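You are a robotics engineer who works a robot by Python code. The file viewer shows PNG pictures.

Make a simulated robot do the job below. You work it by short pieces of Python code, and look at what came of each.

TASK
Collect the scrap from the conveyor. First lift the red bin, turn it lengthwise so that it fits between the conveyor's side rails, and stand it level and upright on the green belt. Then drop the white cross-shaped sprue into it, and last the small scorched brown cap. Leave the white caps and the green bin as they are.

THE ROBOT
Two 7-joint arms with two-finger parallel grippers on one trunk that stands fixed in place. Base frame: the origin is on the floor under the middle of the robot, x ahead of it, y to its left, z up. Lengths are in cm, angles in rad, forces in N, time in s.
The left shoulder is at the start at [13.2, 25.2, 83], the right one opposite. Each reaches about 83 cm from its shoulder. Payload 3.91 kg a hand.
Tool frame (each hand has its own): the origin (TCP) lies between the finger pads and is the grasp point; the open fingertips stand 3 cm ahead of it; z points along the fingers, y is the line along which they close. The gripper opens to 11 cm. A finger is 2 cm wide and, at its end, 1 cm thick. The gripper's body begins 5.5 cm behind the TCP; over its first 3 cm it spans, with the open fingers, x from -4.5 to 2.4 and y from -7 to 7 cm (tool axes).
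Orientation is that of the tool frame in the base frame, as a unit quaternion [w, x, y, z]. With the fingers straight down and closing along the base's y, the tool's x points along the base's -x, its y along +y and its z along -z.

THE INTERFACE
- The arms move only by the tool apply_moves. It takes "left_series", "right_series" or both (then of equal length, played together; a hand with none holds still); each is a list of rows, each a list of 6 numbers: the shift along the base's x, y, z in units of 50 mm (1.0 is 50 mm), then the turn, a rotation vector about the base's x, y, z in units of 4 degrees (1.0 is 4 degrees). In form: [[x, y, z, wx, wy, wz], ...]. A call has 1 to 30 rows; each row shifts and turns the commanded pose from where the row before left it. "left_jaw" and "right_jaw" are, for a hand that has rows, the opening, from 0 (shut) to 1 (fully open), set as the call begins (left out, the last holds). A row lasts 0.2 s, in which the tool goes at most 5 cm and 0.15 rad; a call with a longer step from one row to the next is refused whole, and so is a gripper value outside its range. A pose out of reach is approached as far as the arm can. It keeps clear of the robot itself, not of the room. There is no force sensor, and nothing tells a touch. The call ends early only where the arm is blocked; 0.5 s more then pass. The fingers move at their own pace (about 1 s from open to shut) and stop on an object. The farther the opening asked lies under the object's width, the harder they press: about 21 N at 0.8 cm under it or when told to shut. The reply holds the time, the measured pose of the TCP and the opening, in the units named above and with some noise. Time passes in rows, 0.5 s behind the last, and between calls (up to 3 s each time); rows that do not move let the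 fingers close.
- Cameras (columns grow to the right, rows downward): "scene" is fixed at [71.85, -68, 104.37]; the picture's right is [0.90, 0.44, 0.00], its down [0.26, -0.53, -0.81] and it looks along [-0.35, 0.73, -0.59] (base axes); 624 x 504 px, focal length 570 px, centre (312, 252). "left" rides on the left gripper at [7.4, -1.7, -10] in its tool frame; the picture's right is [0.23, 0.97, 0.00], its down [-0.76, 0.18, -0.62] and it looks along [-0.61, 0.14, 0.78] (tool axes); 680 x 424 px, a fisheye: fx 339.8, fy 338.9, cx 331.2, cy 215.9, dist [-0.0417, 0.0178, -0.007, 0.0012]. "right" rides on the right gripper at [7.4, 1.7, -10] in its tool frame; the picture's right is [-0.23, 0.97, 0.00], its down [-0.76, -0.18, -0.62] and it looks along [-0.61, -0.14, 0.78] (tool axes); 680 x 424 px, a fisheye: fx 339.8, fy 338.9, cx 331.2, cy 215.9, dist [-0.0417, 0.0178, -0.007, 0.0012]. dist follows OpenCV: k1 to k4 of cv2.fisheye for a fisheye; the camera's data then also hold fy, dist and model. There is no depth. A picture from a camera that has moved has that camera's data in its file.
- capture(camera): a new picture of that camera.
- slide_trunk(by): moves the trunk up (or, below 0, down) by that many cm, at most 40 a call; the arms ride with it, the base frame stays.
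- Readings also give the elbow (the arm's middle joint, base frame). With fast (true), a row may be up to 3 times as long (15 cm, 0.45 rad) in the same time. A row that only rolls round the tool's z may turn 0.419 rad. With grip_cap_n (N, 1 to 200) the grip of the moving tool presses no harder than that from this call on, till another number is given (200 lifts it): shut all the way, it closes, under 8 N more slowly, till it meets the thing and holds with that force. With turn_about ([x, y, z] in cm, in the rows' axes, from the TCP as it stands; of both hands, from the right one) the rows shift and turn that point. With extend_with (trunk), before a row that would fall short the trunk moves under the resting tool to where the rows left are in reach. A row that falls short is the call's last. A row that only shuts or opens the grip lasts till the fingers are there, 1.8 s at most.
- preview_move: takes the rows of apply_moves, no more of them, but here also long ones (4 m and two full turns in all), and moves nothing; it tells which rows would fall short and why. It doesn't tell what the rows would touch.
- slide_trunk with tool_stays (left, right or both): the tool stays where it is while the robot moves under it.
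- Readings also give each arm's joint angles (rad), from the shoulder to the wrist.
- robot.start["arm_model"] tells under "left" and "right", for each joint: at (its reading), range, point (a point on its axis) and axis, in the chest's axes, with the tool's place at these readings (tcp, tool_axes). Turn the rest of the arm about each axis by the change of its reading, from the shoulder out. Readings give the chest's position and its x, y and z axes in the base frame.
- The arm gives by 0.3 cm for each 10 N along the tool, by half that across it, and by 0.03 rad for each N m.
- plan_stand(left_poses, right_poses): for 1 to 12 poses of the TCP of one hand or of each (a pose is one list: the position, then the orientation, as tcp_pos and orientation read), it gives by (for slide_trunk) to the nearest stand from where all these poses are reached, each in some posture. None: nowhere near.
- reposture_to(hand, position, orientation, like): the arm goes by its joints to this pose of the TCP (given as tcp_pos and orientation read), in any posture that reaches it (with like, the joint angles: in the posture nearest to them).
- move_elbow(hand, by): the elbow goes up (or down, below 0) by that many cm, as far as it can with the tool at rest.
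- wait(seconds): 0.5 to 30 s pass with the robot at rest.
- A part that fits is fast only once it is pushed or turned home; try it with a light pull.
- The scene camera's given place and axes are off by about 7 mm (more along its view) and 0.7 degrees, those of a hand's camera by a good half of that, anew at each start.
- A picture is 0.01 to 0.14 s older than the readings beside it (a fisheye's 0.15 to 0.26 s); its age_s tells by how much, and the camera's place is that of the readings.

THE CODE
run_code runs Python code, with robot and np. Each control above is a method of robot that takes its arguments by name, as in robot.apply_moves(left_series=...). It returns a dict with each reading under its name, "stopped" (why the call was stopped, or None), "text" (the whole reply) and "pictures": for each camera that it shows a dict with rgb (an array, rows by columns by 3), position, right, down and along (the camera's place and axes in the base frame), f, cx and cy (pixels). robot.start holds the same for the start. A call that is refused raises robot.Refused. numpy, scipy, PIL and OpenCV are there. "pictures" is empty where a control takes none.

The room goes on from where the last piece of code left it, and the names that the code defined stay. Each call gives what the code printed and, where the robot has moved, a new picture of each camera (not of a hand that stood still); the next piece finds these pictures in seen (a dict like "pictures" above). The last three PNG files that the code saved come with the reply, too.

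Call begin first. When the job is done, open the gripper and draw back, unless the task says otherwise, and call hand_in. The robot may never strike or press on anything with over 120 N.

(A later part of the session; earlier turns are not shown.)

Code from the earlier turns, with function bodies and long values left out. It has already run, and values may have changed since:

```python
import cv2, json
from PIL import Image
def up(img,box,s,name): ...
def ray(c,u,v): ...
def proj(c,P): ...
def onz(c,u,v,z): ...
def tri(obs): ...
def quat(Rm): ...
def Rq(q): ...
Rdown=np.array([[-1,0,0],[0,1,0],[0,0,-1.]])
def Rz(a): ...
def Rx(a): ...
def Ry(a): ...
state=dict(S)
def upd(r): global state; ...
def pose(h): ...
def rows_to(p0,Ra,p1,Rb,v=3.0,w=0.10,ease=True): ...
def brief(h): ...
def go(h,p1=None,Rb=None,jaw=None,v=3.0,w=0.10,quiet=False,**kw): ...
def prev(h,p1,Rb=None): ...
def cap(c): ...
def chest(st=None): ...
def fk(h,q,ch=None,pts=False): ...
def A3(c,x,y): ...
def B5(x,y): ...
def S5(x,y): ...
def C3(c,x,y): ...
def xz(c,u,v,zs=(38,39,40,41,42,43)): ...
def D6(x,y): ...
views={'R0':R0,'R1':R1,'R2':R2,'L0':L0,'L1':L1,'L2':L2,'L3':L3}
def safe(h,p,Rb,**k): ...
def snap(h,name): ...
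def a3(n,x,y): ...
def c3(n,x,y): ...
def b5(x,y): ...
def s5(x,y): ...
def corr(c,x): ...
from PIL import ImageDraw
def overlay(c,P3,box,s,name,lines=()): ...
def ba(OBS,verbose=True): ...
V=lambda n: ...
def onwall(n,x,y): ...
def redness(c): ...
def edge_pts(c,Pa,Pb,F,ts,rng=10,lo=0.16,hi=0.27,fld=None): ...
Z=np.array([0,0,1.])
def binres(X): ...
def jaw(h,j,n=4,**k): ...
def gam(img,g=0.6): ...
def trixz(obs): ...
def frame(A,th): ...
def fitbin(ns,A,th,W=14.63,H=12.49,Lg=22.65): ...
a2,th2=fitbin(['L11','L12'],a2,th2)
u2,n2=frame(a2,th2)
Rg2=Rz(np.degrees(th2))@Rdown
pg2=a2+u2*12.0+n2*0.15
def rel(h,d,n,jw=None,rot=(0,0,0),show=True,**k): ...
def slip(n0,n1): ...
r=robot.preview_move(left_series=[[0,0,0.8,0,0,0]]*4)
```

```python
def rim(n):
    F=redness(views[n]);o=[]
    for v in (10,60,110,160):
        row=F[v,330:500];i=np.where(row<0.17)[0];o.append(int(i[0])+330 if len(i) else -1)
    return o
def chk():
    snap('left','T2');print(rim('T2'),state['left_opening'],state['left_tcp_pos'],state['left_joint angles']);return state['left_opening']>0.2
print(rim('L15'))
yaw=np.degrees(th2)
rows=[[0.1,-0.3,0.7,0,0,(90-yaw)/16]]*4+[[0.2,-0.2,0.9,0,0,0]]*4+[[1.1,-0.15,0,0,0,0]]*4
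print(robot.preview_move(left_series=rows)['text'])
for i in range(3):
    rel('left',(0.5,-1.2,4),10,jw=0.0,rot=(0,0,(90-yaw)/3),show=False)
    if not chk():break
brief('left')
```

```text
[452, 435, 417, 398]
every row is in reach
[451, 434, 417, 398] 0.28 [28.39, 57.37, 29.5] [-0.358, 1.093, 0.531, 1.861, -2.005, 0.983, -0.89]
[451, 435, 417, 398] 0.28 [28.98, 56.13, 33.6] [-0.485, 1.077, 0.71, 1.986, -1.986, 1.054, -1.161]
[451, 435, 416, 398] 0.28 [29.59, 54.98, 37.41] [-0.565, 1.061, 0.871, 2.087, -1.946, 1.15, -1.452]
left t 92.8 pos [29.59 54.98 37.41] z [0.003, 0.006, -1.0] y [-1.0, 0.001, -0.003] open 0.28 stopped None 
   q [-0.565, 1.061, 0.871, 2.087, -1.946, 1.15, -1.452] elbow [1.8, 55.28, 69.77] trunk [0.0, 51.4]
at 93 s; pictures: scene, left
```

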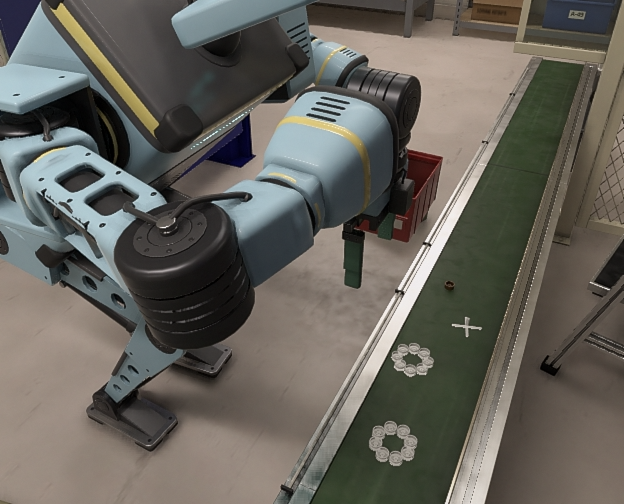

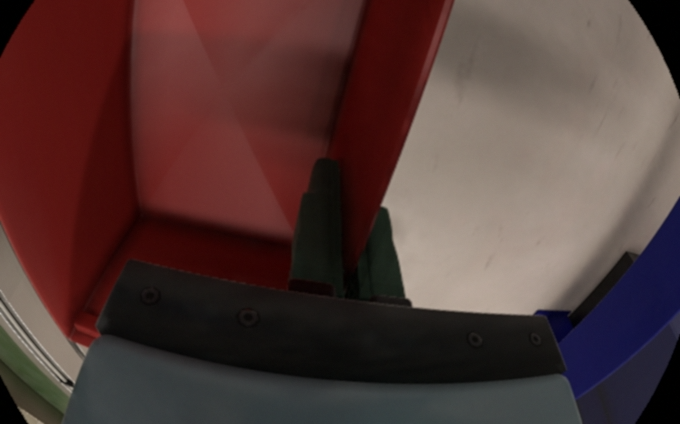

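```python
for i in range(4):
    rel('left',(0.8,-1.2,4.7),10,jw=0.0,rot=(0,-0.75,0),show=False)
    if not chk():break
brief('left')
```

```text
[451, 435, 417, 398] 0.28 [30.29, 53.79, 42.14] [-0.574, 1.018, 1.025, 2.189, -1.885, 1.29, -1.436]
[451, 435, 417, 398] 0.28 [31.2, 52.46, 46.8] [-0.559, 0.993, 1.168, 2.278, -1.815, 1.417, -1.405]
[452, 435, 417, 398] 0.28 [31.92, 51.34, 51.56] [-0.527, 0.998, 1.311, 2.337, -1.717, 1.552, -1.363]
[452, 435, 417, 399] 0.28 [32.53, 50.2, 56.07] [-0.483, 1.033, 1.442, 2.368, -1.609, 1.679, -1.306]
left t 104.1 pos [32.53 50.2  56.07] z [0.051, 0.0, -0.999] y [-0.999, -0.001, -0.051] open 0.28 stopped None 
   q [-0.483, 1.033, 1.442, 2.368, -1.609, 1.679, -1.306] elbow [1.59, 55.64, 70.19] trunk [0.0, 51.4]
at 105 s; pictures: scene, left
```

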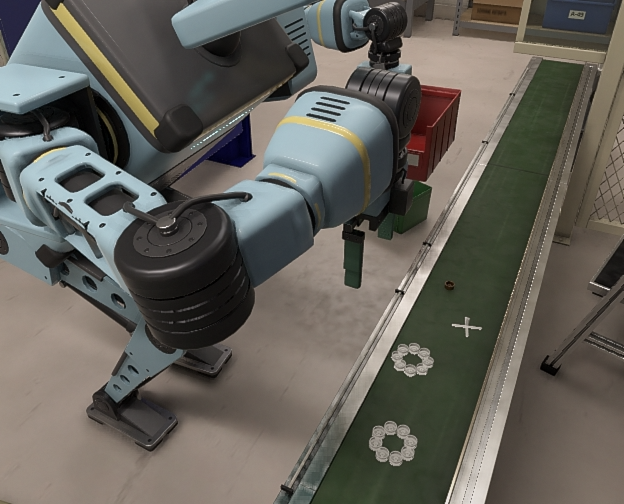

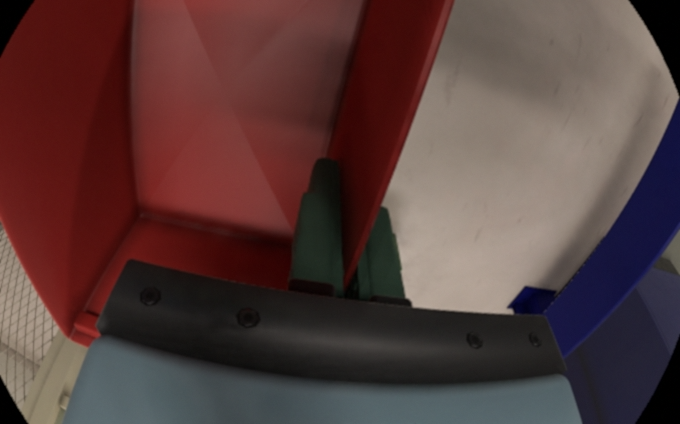

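```python
p,_=pose('left');d=(np.array([55.4,45,56.2])-p)/3
for i in range(3):
    rel('left',d,12,jw=0.0,show=False)
    if not chk():break
brief('left')
Ro=Rx(28)@Rz(50)@Rdown
camoff=Ro@np.array([7.4,1.7,-10]);print(camoff)
pt=np.array([62.5,3,60])-camoff;print(pt)
if safe('right',pt,Ro):
    c=snap('right','R6');up(gam(c['rgb'],0.8),(140,0,580,300),3,'a.png')
```

```text
[452, 435, 417, 398] 0.28 [40.16, 48.5, 56.06] [-0.457, 1.307, 1.367, 2.243, -1.606, 1.621, -1.154]
[452, 435, 417, 330] 0.28 [47.86, 46.84, 56.18] [-0.445, 1.566, 1.304, 2.059, -1.581, 1.55, -1.086]
[452, 435, 417, 330] 0.28 [55.49, 45.04, 56.19] [-0.506, 1.808, 1.323, 1.833, -1.546, 1.492, -1.075]
left t 113.9 pos [55.49 45.04 56.19] z [0.049, -0.001, -0.999] y [-0.999, -0.003, -0.049] open 0.28 stopped None 
   q [-0.506, 1.808, 1.323, 1.833, -1.546, 1.492, -1.075] elbow [25.86, 57.03, 76.09] trunk [0.0, 51.4]
[-6.06 -8.74  6.68]
[68.56 11.74 53.32]
NOT GOING right hand would fall short: row 8 (row 8: joint 7 at its end (1 is at the shoulder); short by 1.3 cm and 0.052 rad; another posture of the arm reaches the last pose; with extend_with the robot looks for a place from which the rows are in reach)
at 114 s; pictures: scene, left
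```

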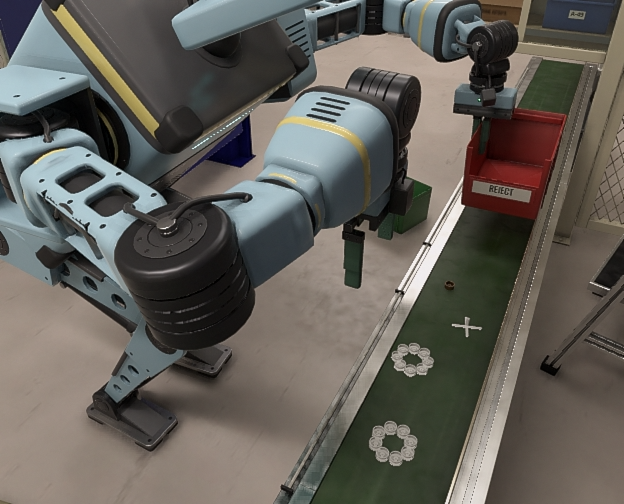

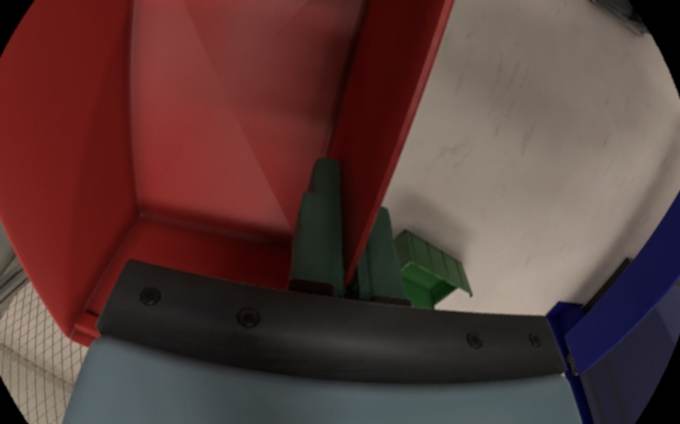

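```python
for yawr,tilt in [(40,35),(32,42),(22,48)]:
    Ro=Rx(tilt)@Rz(yawr)@Rdown
    pt=np.array([62.5,4,59])-Ro@np.array([7.4,1.7,-10]);print(pt)
    if safe('right',pt,Ro):
        c=snap('right','R6');up(gam(c['rgb'],0.8),(200,0,640,300),3,'a.png');break
views['sc3']=cap('scene');up(views['sc3']['rgb'],(430,90,590,260),6,'b.png')
```

```text
[69.26 12.57 52.79]
right t 117.8 pos [69.35 12.68 52.55] z [0.004, 0.573, -0.82] y [-0.635, 0.635, 0.441] open 11.0 stopped None 
   q [2.14, -0.063, -1.239, 0.887, -1.595, 1.194, -3.004] elbow [47.67, -20.47, 66.46] trunk [0.0, 51.4]
at 118 s; pictures: scene, right, a.png, b.png
```

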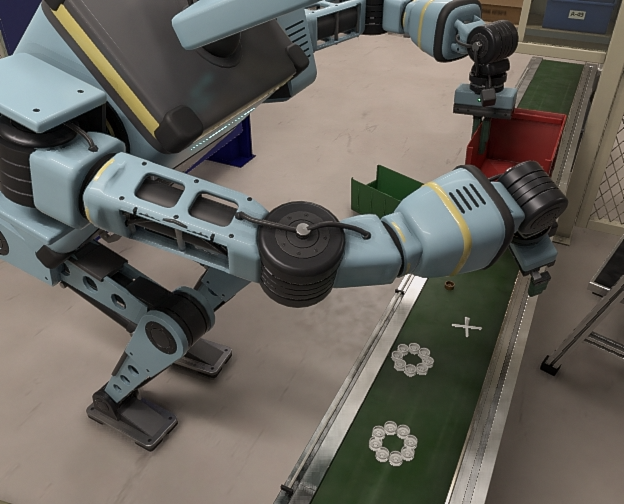

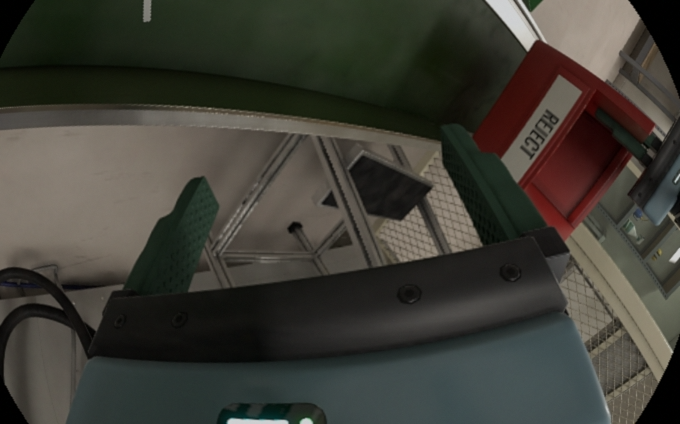

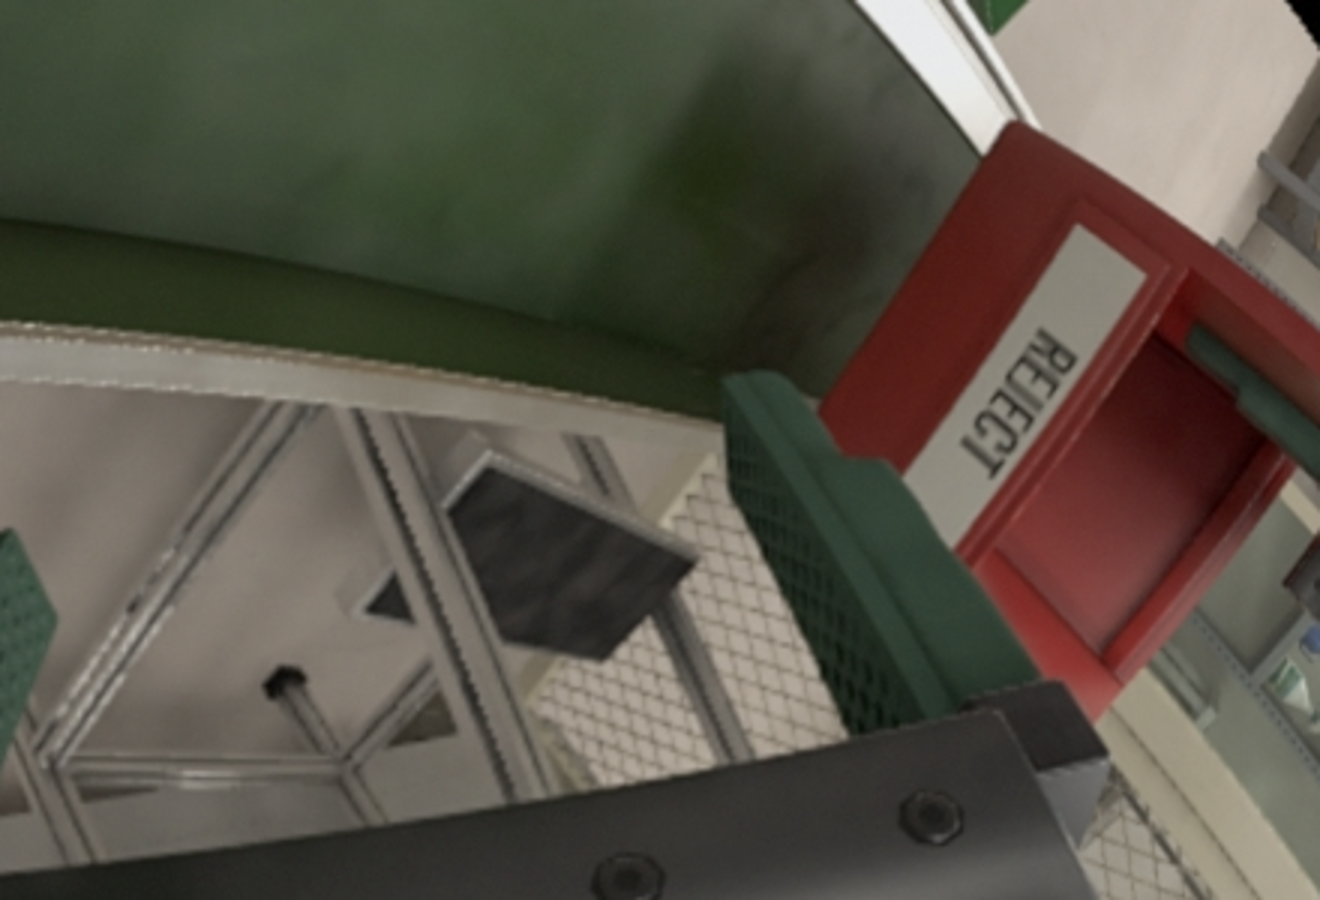

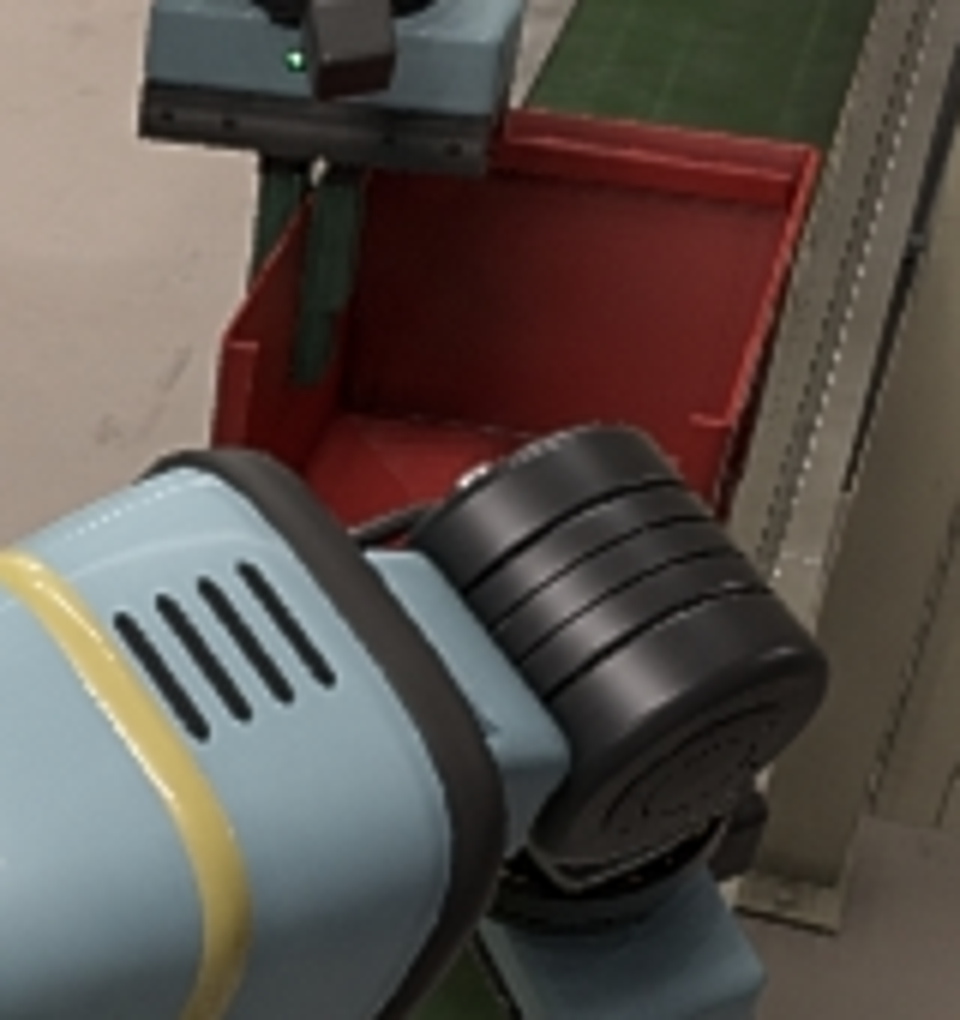

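```python
jaw('right',0.0,n=5)
def projN(c,P):
    P=P-c['position'];x,y,z=P@c['right'],P@c['down'],P@c['along']
    if c.get('model')=='fisheye':
        r=np.hypot(x,y)+1e-9;t=np.arctan2(r,z);k=c['dist'];td=t*(1+k[0]*t**2+k[1]*t**4+k[2]*t**6+k[3]*t**8)
        return c['cx']+c['f']*td*x/r,c['cy']+c['fy']*td*y/r
    return c['cx']+c['f']*x/z,c['cy']+c['f']*y/z
def ortho(c,plane,val,ra,rb,s,name=None,g=0.7,marks=()):
    # plane 'y': image axes x (right), z (up); plane 'z': x right, y up
    A=np.arange(ra[0],ra[1],1/s);Bv=np.arange(rb[1],rb[0],-1/s);AA,BB=np.meshgrid(A,Bv)
    P=np.stack([AA,np.full_like(AA,val),BB],-1) if plane=='y' else np.stack([AA,BB,np.full_like(AA,val)],-1)
    uu,vv=projN(c,P)
    im=Image.fromarray(cv2.remap(gam(c['rgb'],g),uu.astype(np.float32),vv.astype(np.float32),cv2.INTER_CUBIC))
    d=ImageDraw.Draw(im)
    for x in range(int(np.ceil(ra[0])),int(ra[1])+1):
        d.line([((x-ra[0])*s,0),((x-ra[0])*s,8)],fill='yellow');d.text(((x-ra[0])*s-5,9),str(x),fill='yellow')
    for z in range(int(np.ceil(rb[0])),int(rb[1])+1):
        d.line([(0,(rb[1]-z)*s),(8,(rb[1]-z)*s)],fill='yellow');d.text((10,(rb[1]-z)*s-5),str(z),fill='yellow')
    for x,z in marks:
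        X,Y=(x-ra[0])*s,(rb[1]-z)*s;d.line([(X-5,Y),(X+5,Y)],fill='cyan');d.line([(X,Y-5),(X,Y+5)],fill='cyan')
    if name: im.save(name)
    return im
snap('right','R7')
ortho(V('R7'),'y',33.2,(50,75),(36,62),40,'a.png',marks=[(55.05,39.9),(69.85,39.5),(69.9,44)])
```

```text
right t 121.0 pos [69.46 12.48 52.57] z [0.0, 0.574, -0.819] y [-0.638, 0.631, 0.442] open 0.0 stopped None 
   q [2.14, -0.063, -1.236, 0.876, -1.59, 1.199, -3.018] elbow [47.67, -20.47, 66.46] trunk [0.0, 51.4]
at 121 s; pictures: scene, right, a.png
```

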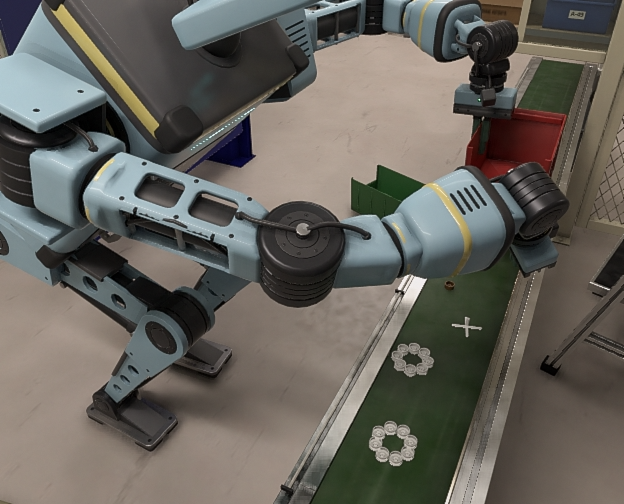

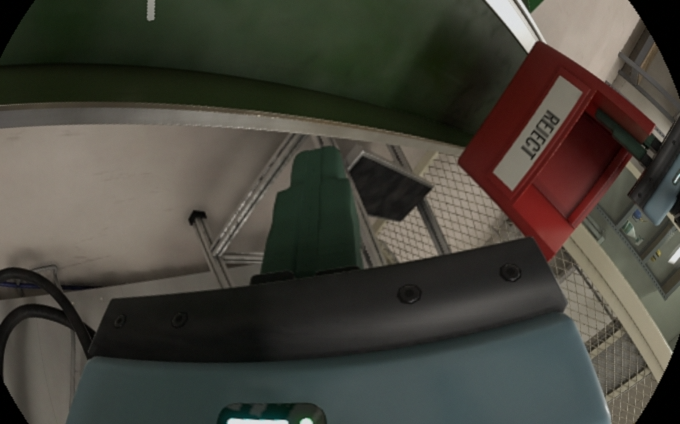

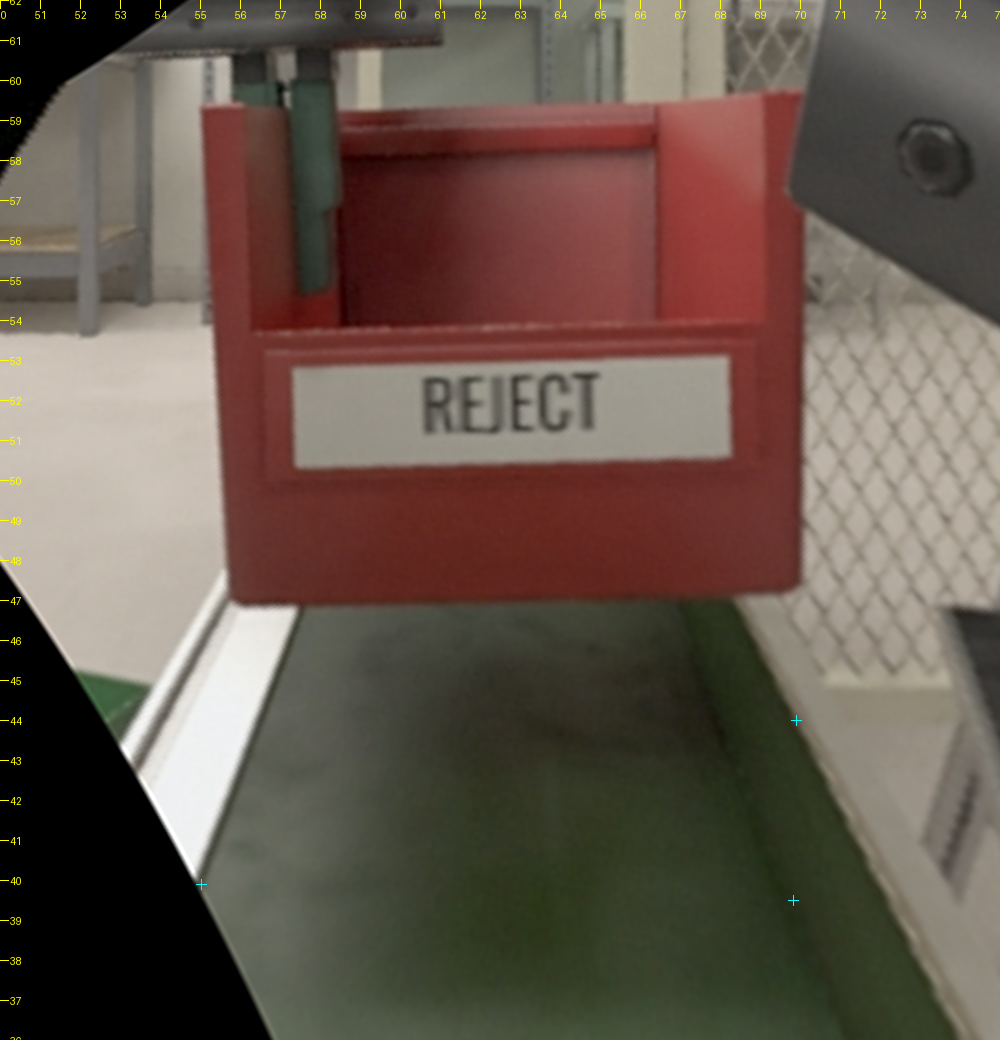

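```python
print(V('R7')['position'])
rel('left',(-0.35,0,-2.0),8,jw=0.0,rot=(0,1.3,-0.2))
snap('right','R8');chk()
ortho(V('R8'),'y',33.2,(52,73),(37,59),48,'a.png',marks=[(54.95,39.9),(69.85,39.5),(69.9,44)])
```

```text
[62.2   4.08 59.12]
left t 123.4 pos [55.18 44.97 54.09] z [0.028, 0.0, -1.0] y [-1.0, -0.001, -0.028] open 0.28 stopped None 
   q [-0.531, 1.813, 1.292, 1.831, -1.555, 1.461, -1.073] elbow [25.94, 57.1, 75.71] trunk [0.0, 51.4]
[452, 435, 417, 330] 0.28 [55.18, 44.97, 54.09] [-0.531, 1.813, 1.292, 1.831, -1.555, 1.461, -1.073]
at 124 s; pictures: scene, left, a.png
```

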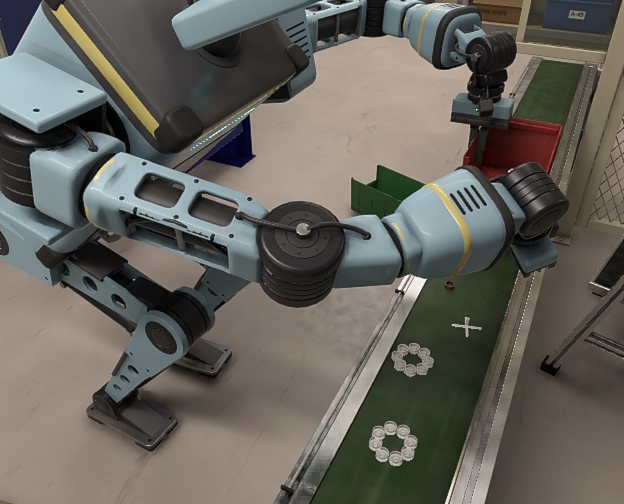

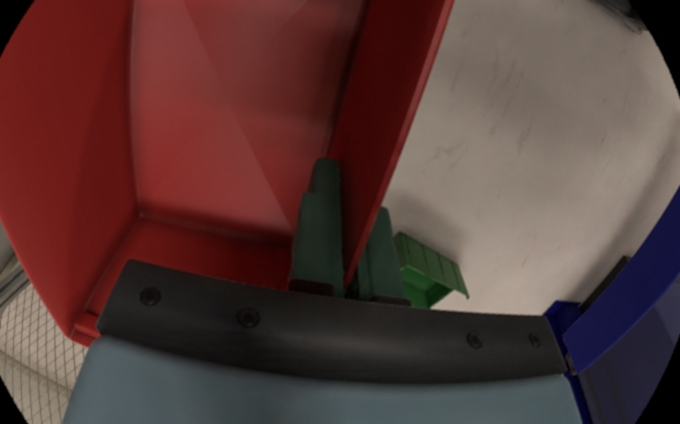

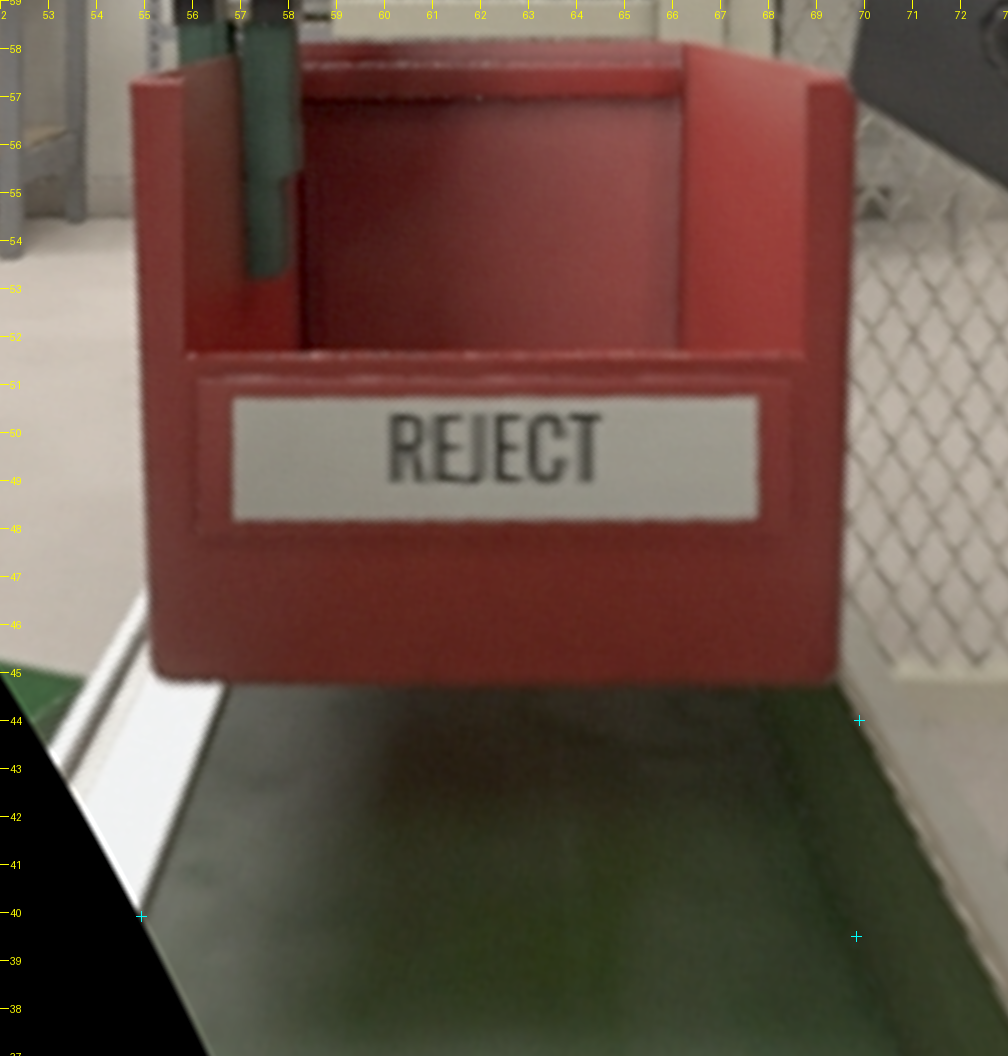

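```python
for i,dz in enumerate([-1.2,-1.2,-1.5]):
    rel('left',(0.02,0,dz),5,jw=0.0)
    Rm=pose('left')[1]
    if abs(Rm[0,2]-0.028)>0.012 or abs(Rm[1,2])>0.012: print('contact?');break
snap('right','R9');chk()
ortho(V('R9'),'y',33.2,(52,73),(36,55),48,'a.png',marks=[(54.95,39.9),(69.85,39.5),(69.9,44)])
```

```text
left t 125.8 pos [55.19 45.   52.95] z [0.028, 0.0, -1.0] y [-1.0, -0.001, -0.028] open 0.28 stopped None 
   q [-0.545, 1.815, 1.276, 1.827, -1.566, 1.431, -1.075] elbow [26.15, 57.07, 75.33] trunk [0.0, 51.4]
left t 127.3 pos [55.33 45.2  51.71] z [0.03, 0.001, -1.0] y [-1.0, -0.001, -0.03] open 0.28 stopped None 
   q [-0.562, 1.822, 1.257, 1.817, -1.576, 1.398, -1.077] elbow [26.68, 56.49, 75.0] trunk [0.0, 51.4]
left t 128.5 pos [55.33 44.9  50.23] z [0.028, 0.0, -1.0] y [-1.0, 0.0, -0.028] open 0.28 stopped None 
   q [-0.585, 1.831, 1.234, 1.812, -1.59, 1.356, -1.073] elbow [26.89, 56.59, 74.94] trunk [0.0, 51.4]
[452, 435, 417, 330] 0.28 [55.33, 44.9, 50.23] [-0.585, 1.831, 1.234, 1.812, -1.59, 1.356, -1.073]
at 130 s; pictures: scene, left, a.png
```

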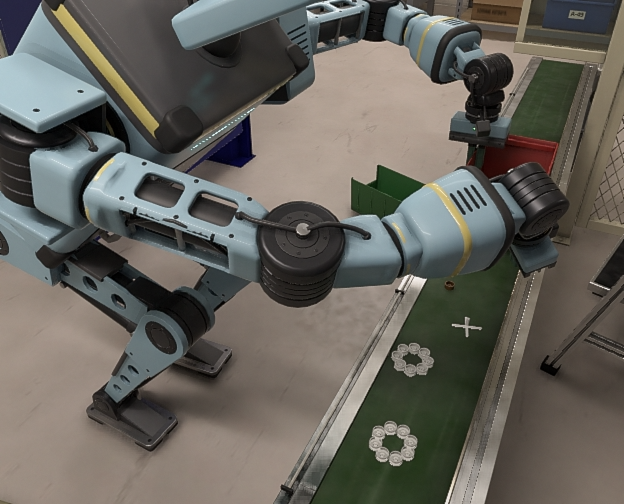

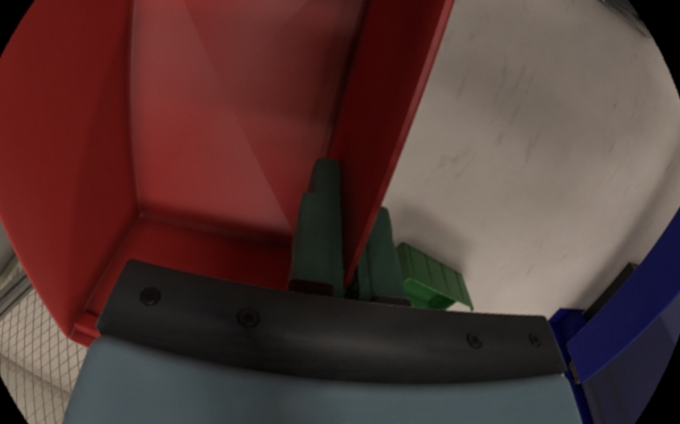

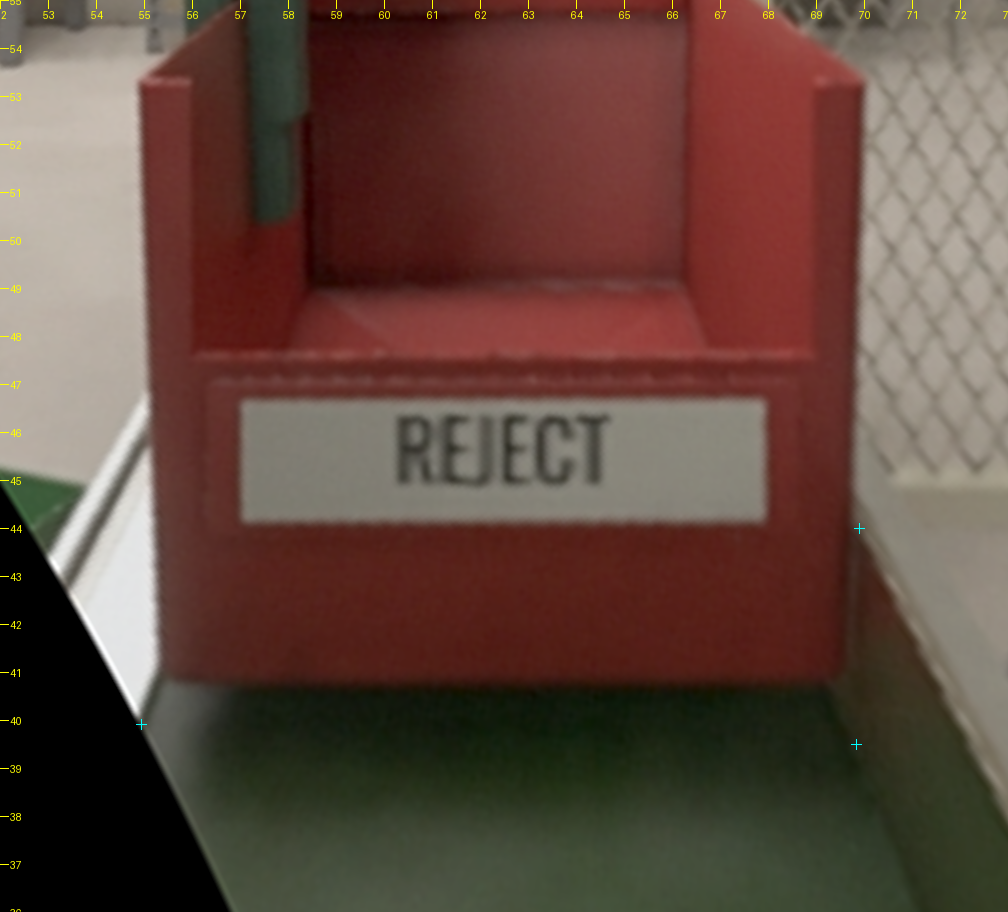

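```python
zc=pose('left')[0][2]
for i in range(4):
    rel('left',(0,0,-0.4),3,jw=0.0); zc-=0.4; print('   aim z',round(zc,2))
    p,Rm=pose('left')
    if p[2]-zc>0.25 or abs(Rm[0,2]-0.028)>0.012 or abs(Rm[1,2])>0.012: print('contact');break
snap('right','R10');chk()
ortho(V('R10'),'y',33.2,(52,73),(36,55),48,'a.png',marks=[(54.95,39.9),(69.85,39.5),(69.9,44)])
```

```text
left t 130.4 pos [55.34 45.1  49.78] z [0.03, 0.001, -1.0] y [-1.0, -0.001, -0.03] open 0.28 stopped None 
   q [-0.59, 1.829, 1.227, 1.812, -1.593, 1.346, -1.072] elbow [26.89, 56.59, 74.94] trunk [0.0, 51.4]
   aim z 49.83
left t 131.3 pos [55.31 44.92 49.39] z [0.028, 0.0, -1.0] y [-1.0, 0.0, -0.028] open 0.28 stopped None 
   q [-0.593, 1.834, 1.223, 1.806, -1.595, 1.337, -1.075] elbow [27.03, 56.75, 74.85] trunk [0.0, 51.4]
   aim z 49.43
left t 131.9 pos [55.26 44.96 49.  ] z [0.03, 0.001, -1.0] y [-1.0, -0.001, -0.03] open 0.28 stopped None 
   q [-0.641, 1.831, 1.269, 1.808, -1.609, 1.339, -1.07] elbow [26.92, 56.7, 74.35] trunk [0.0, 51.4]
   aim z 49.03
left t 132.6 pos [55.25 44.99 48.99] z [0.03, 0.001, -1.0] y [-1.0, -0.001, -0.03] open 0.28 stopped None 
   q [-0.641, 1.831, 1.265, 1.808, -1.609, 1.337, -1.07] elbow [26.92, 56.7, 74.35] trunk [0.0, 51.4]
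   aim z 48.63
contact
[451, 435, 418, 330] 0.28 [55.25, 44.99, 48.99] [-0.641, 1.831, 1.265, 1.808, -1.609, 1.337, -1.07]
at 134 s; pictures: scene, left, a.png
```

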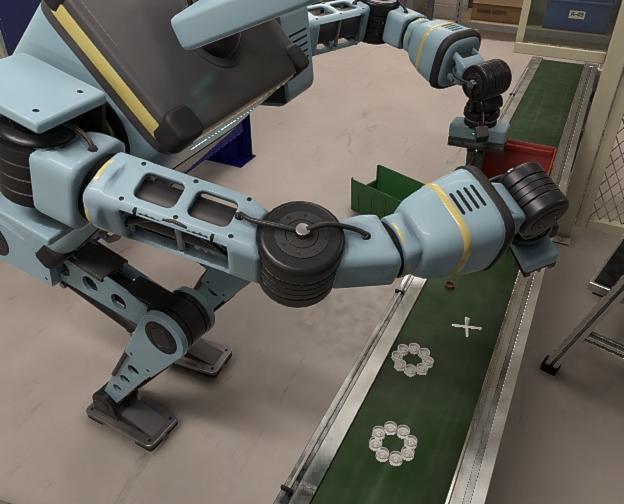

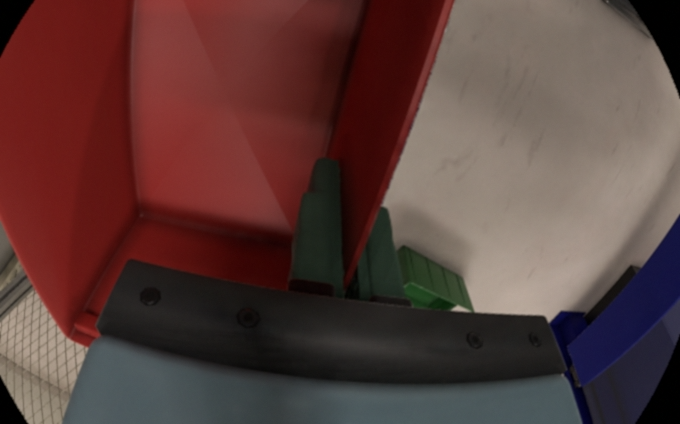

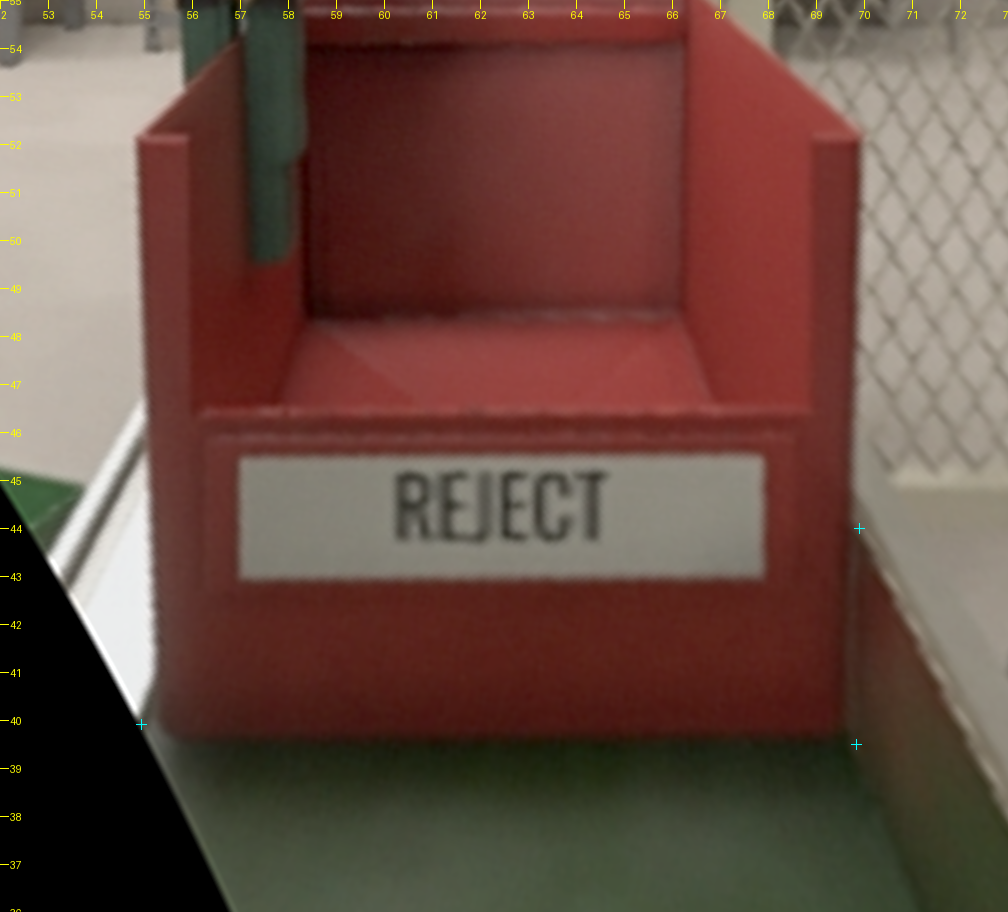

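```python
rel('left',(0,0,0.25),2,jw=0.0)
jaw('left',0.3,n=4)
snap('right','R11');snap('left','L16')
ortho(V('R11'),'y',33.2,(52,73),(36,55),48,'a.png',marks=[(54.95,39.9),(69.85,39.5),(69.9,44)])
d=np.abs(views['R11']['rgb'].astype(int)-views['R10']['rgb'].astype(int)).sum(2)
Image.fromarray(np.clip(d*4,0,255).astype(np.uint8)[0:300,400:680]).resize((840,900)).save('b.png')
```

```text
left t 134.2 pos [55.22 44.99 48.99] z [0.034, 0.0, -0.999] y [-0.999, 0.0, -0.034] open 0.28 stopped None 
   q [-0.639, 1.829, 1.264, 1.812, -1.611, 1.335, -1.07] elbow [26.83, 56.64, 74.37] trunk [0.0, 51.4]
left t 135.6 pos [55.23 45.02 48.95] z [0.031, 0.0, -1.0] y [-1.0, 0.0, -0.031] open 3.31 stopped None 
   q [-0.641, 1.829, 1.262, 1.808, -1.611, 1.333, -1.075] elbow [26.83, 56.64, 74.37] trunk [0.0, 51.4]
at 137 s; pictures: scene, left, a.png, b.png
```

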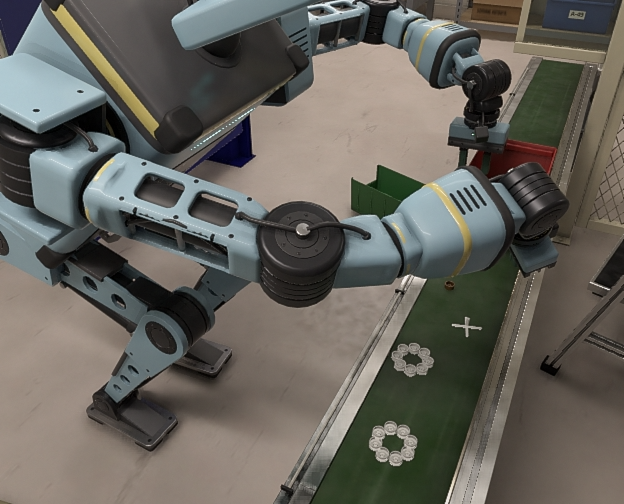

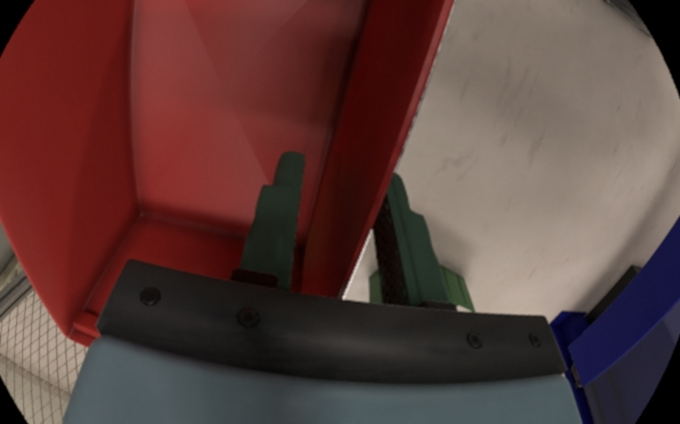

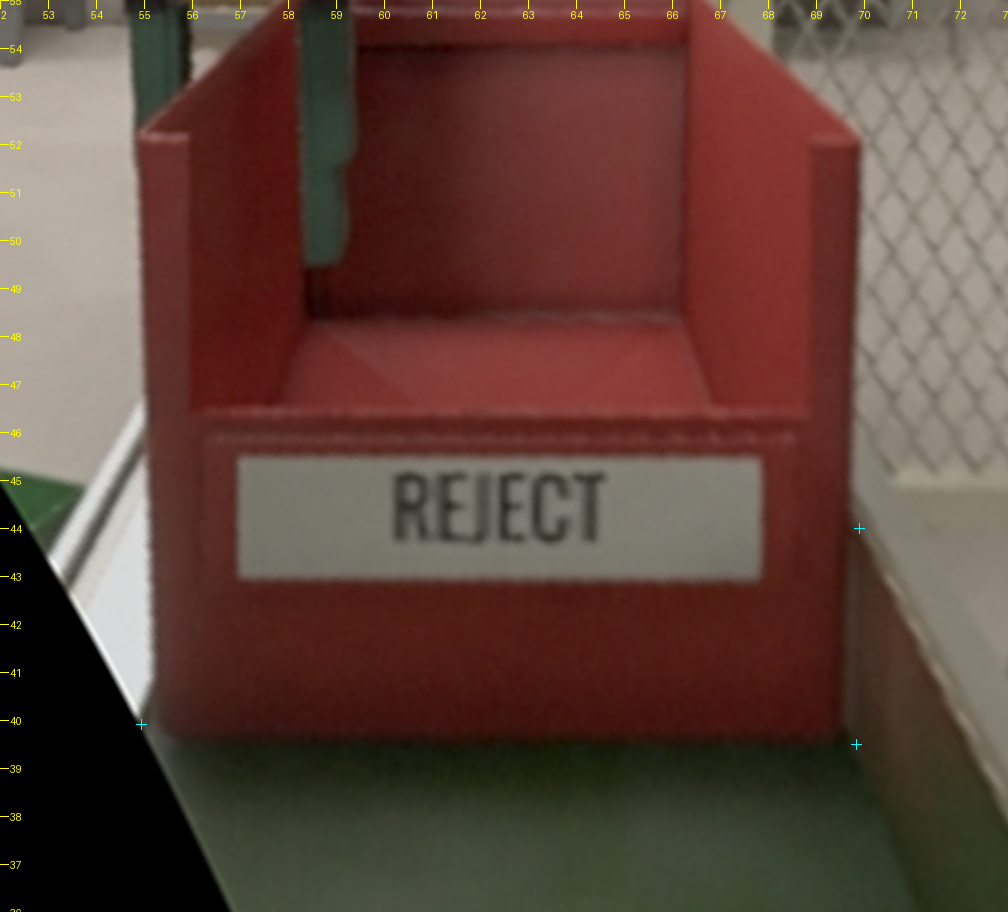

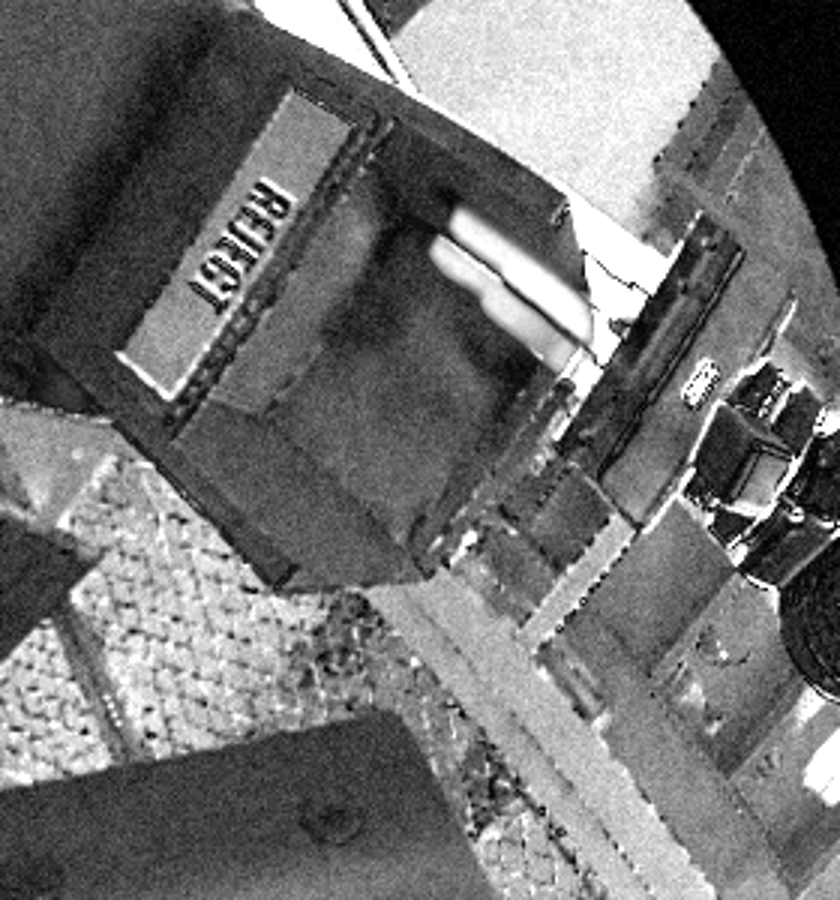

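```python
rel('left',(-0.3,0,9),8)
rel('left',(0,0,5),4)
Ro=Rx(30)@Rz(30)@Rdown
safe('right',(62,-22,58),Ro)
snap('left','L17');snap('right','R12');views['sc4']=cap('scene')
up(views['sc4']['rgb'],(430,110,590,280),6,'b.png')
```

```text
left t 138.6 pos [55.02 44.85 57.82] z [0.031, 0.0, -1.0] y [-1.0, 0.0, -0.031] open 3.31 stopped None 
   q [-0.452, 1.806, 1.314, 1.84, -1.515, 1.548, -1.075] elbow [25.94, 56.83, 76.46] trunk [0.0, 51.4]
left t 139.7 pos [55.17 45.03 62.97] z [0.031, 0.0, -1.0] y [-1.0, 0.0, -0.031] open 3.31 stopped None 
   q [-0.408, 1.826, 1.41, 1.805, -1.468, 1.679, -1.084] elbow [26.43, 56.71, 77.08] trunk [0.0, 51.4]
right t 142.8 pos [ 61.95 -22.05  57.78] z [0.002, 0.503, -0.864] y [-0.504, 0.747, 0.433] open 0.0 stopped None 
   q [2.037, 0.883, -1.058, 1.695, -1.389, 1.457, -2.915] elbow [37.4, -49.23, 67.51] trunk [0.0, 51.4]
at 144 s; pictures: scene, right, left, b.png
```

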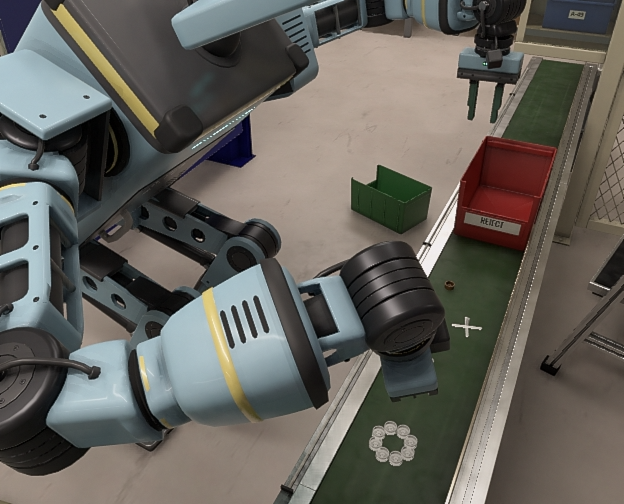

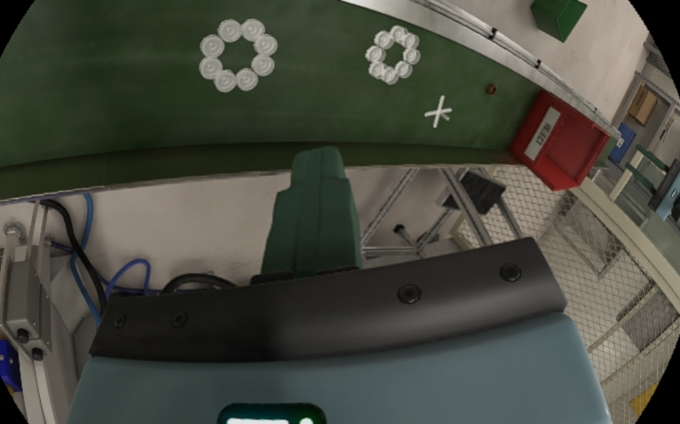

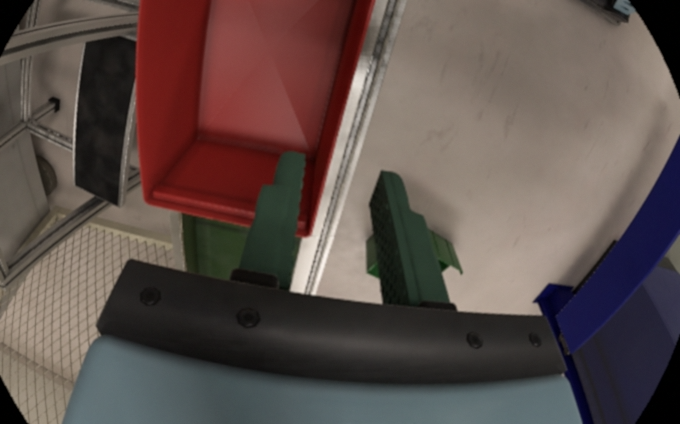

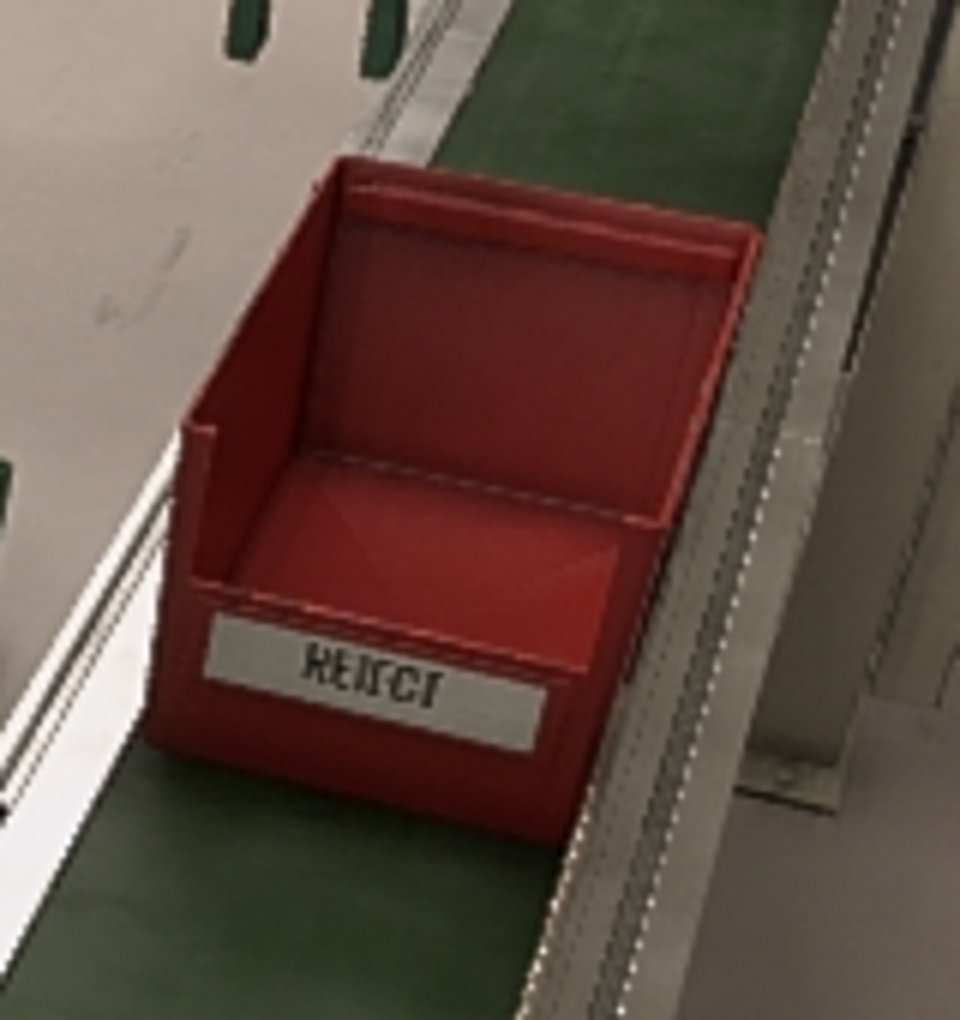

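```python
safe('right',(58,-30,60),Rx(30)@Rz(20)@Rdown)
ok=safe('left',(60,20,62),Rz(60)@Rdown,jaw=0.6)
if ok: ok=safe('left',(64,8,53),Rz(60)@Rdown)
if ok:
    c=snap('left','L18');up(gam(c['rgb'],0.8),(180,0,500,240),4,'a.png')
    ok=safe('left',(64.5,7,51),Rz(0)@Rdown)
if ok:
    c=snap('left','L19');up(gam(c['rgb'],0.8),(180,0,500,240),4,'b.png')
```

```text
right t 145.2 pos [ 58.02 -30.03  60.08] z [0.002, 0.497, -0.868] y [-0.345, 0.815, 0.466] open 0.0 stopped None 
   q [2.0, 1.117, -0.981, 1.789, -1.274, 1.515, -2.843] elbow [31.64, -54.29, 69.29] trunk [0.0, 51.4]
left t 147.6 pos [59.8  19.95 61.62] z [0.003, 0.006, -1.0] y [-0.866, 0.5, 0.0] open 6.59 stopped None 
   q [-0.492, 2.419, 1.429, 1.78, -1.388, 1.559, -1.051] elbow [41.79, 45.05, 80.46] trunk [0.0, 51.4]
NOT GOING left hand would fall short: row 2, 3, 4 (row 2: joint 2 at its end (1 is at the shoulder); short by 1.0 cm and 0.0 rad; another posture of the arm reaches the last pose; with extend_with the robot looks for a place from which the rows are in reach)
at 148 s; pictures: scene, right, left
```

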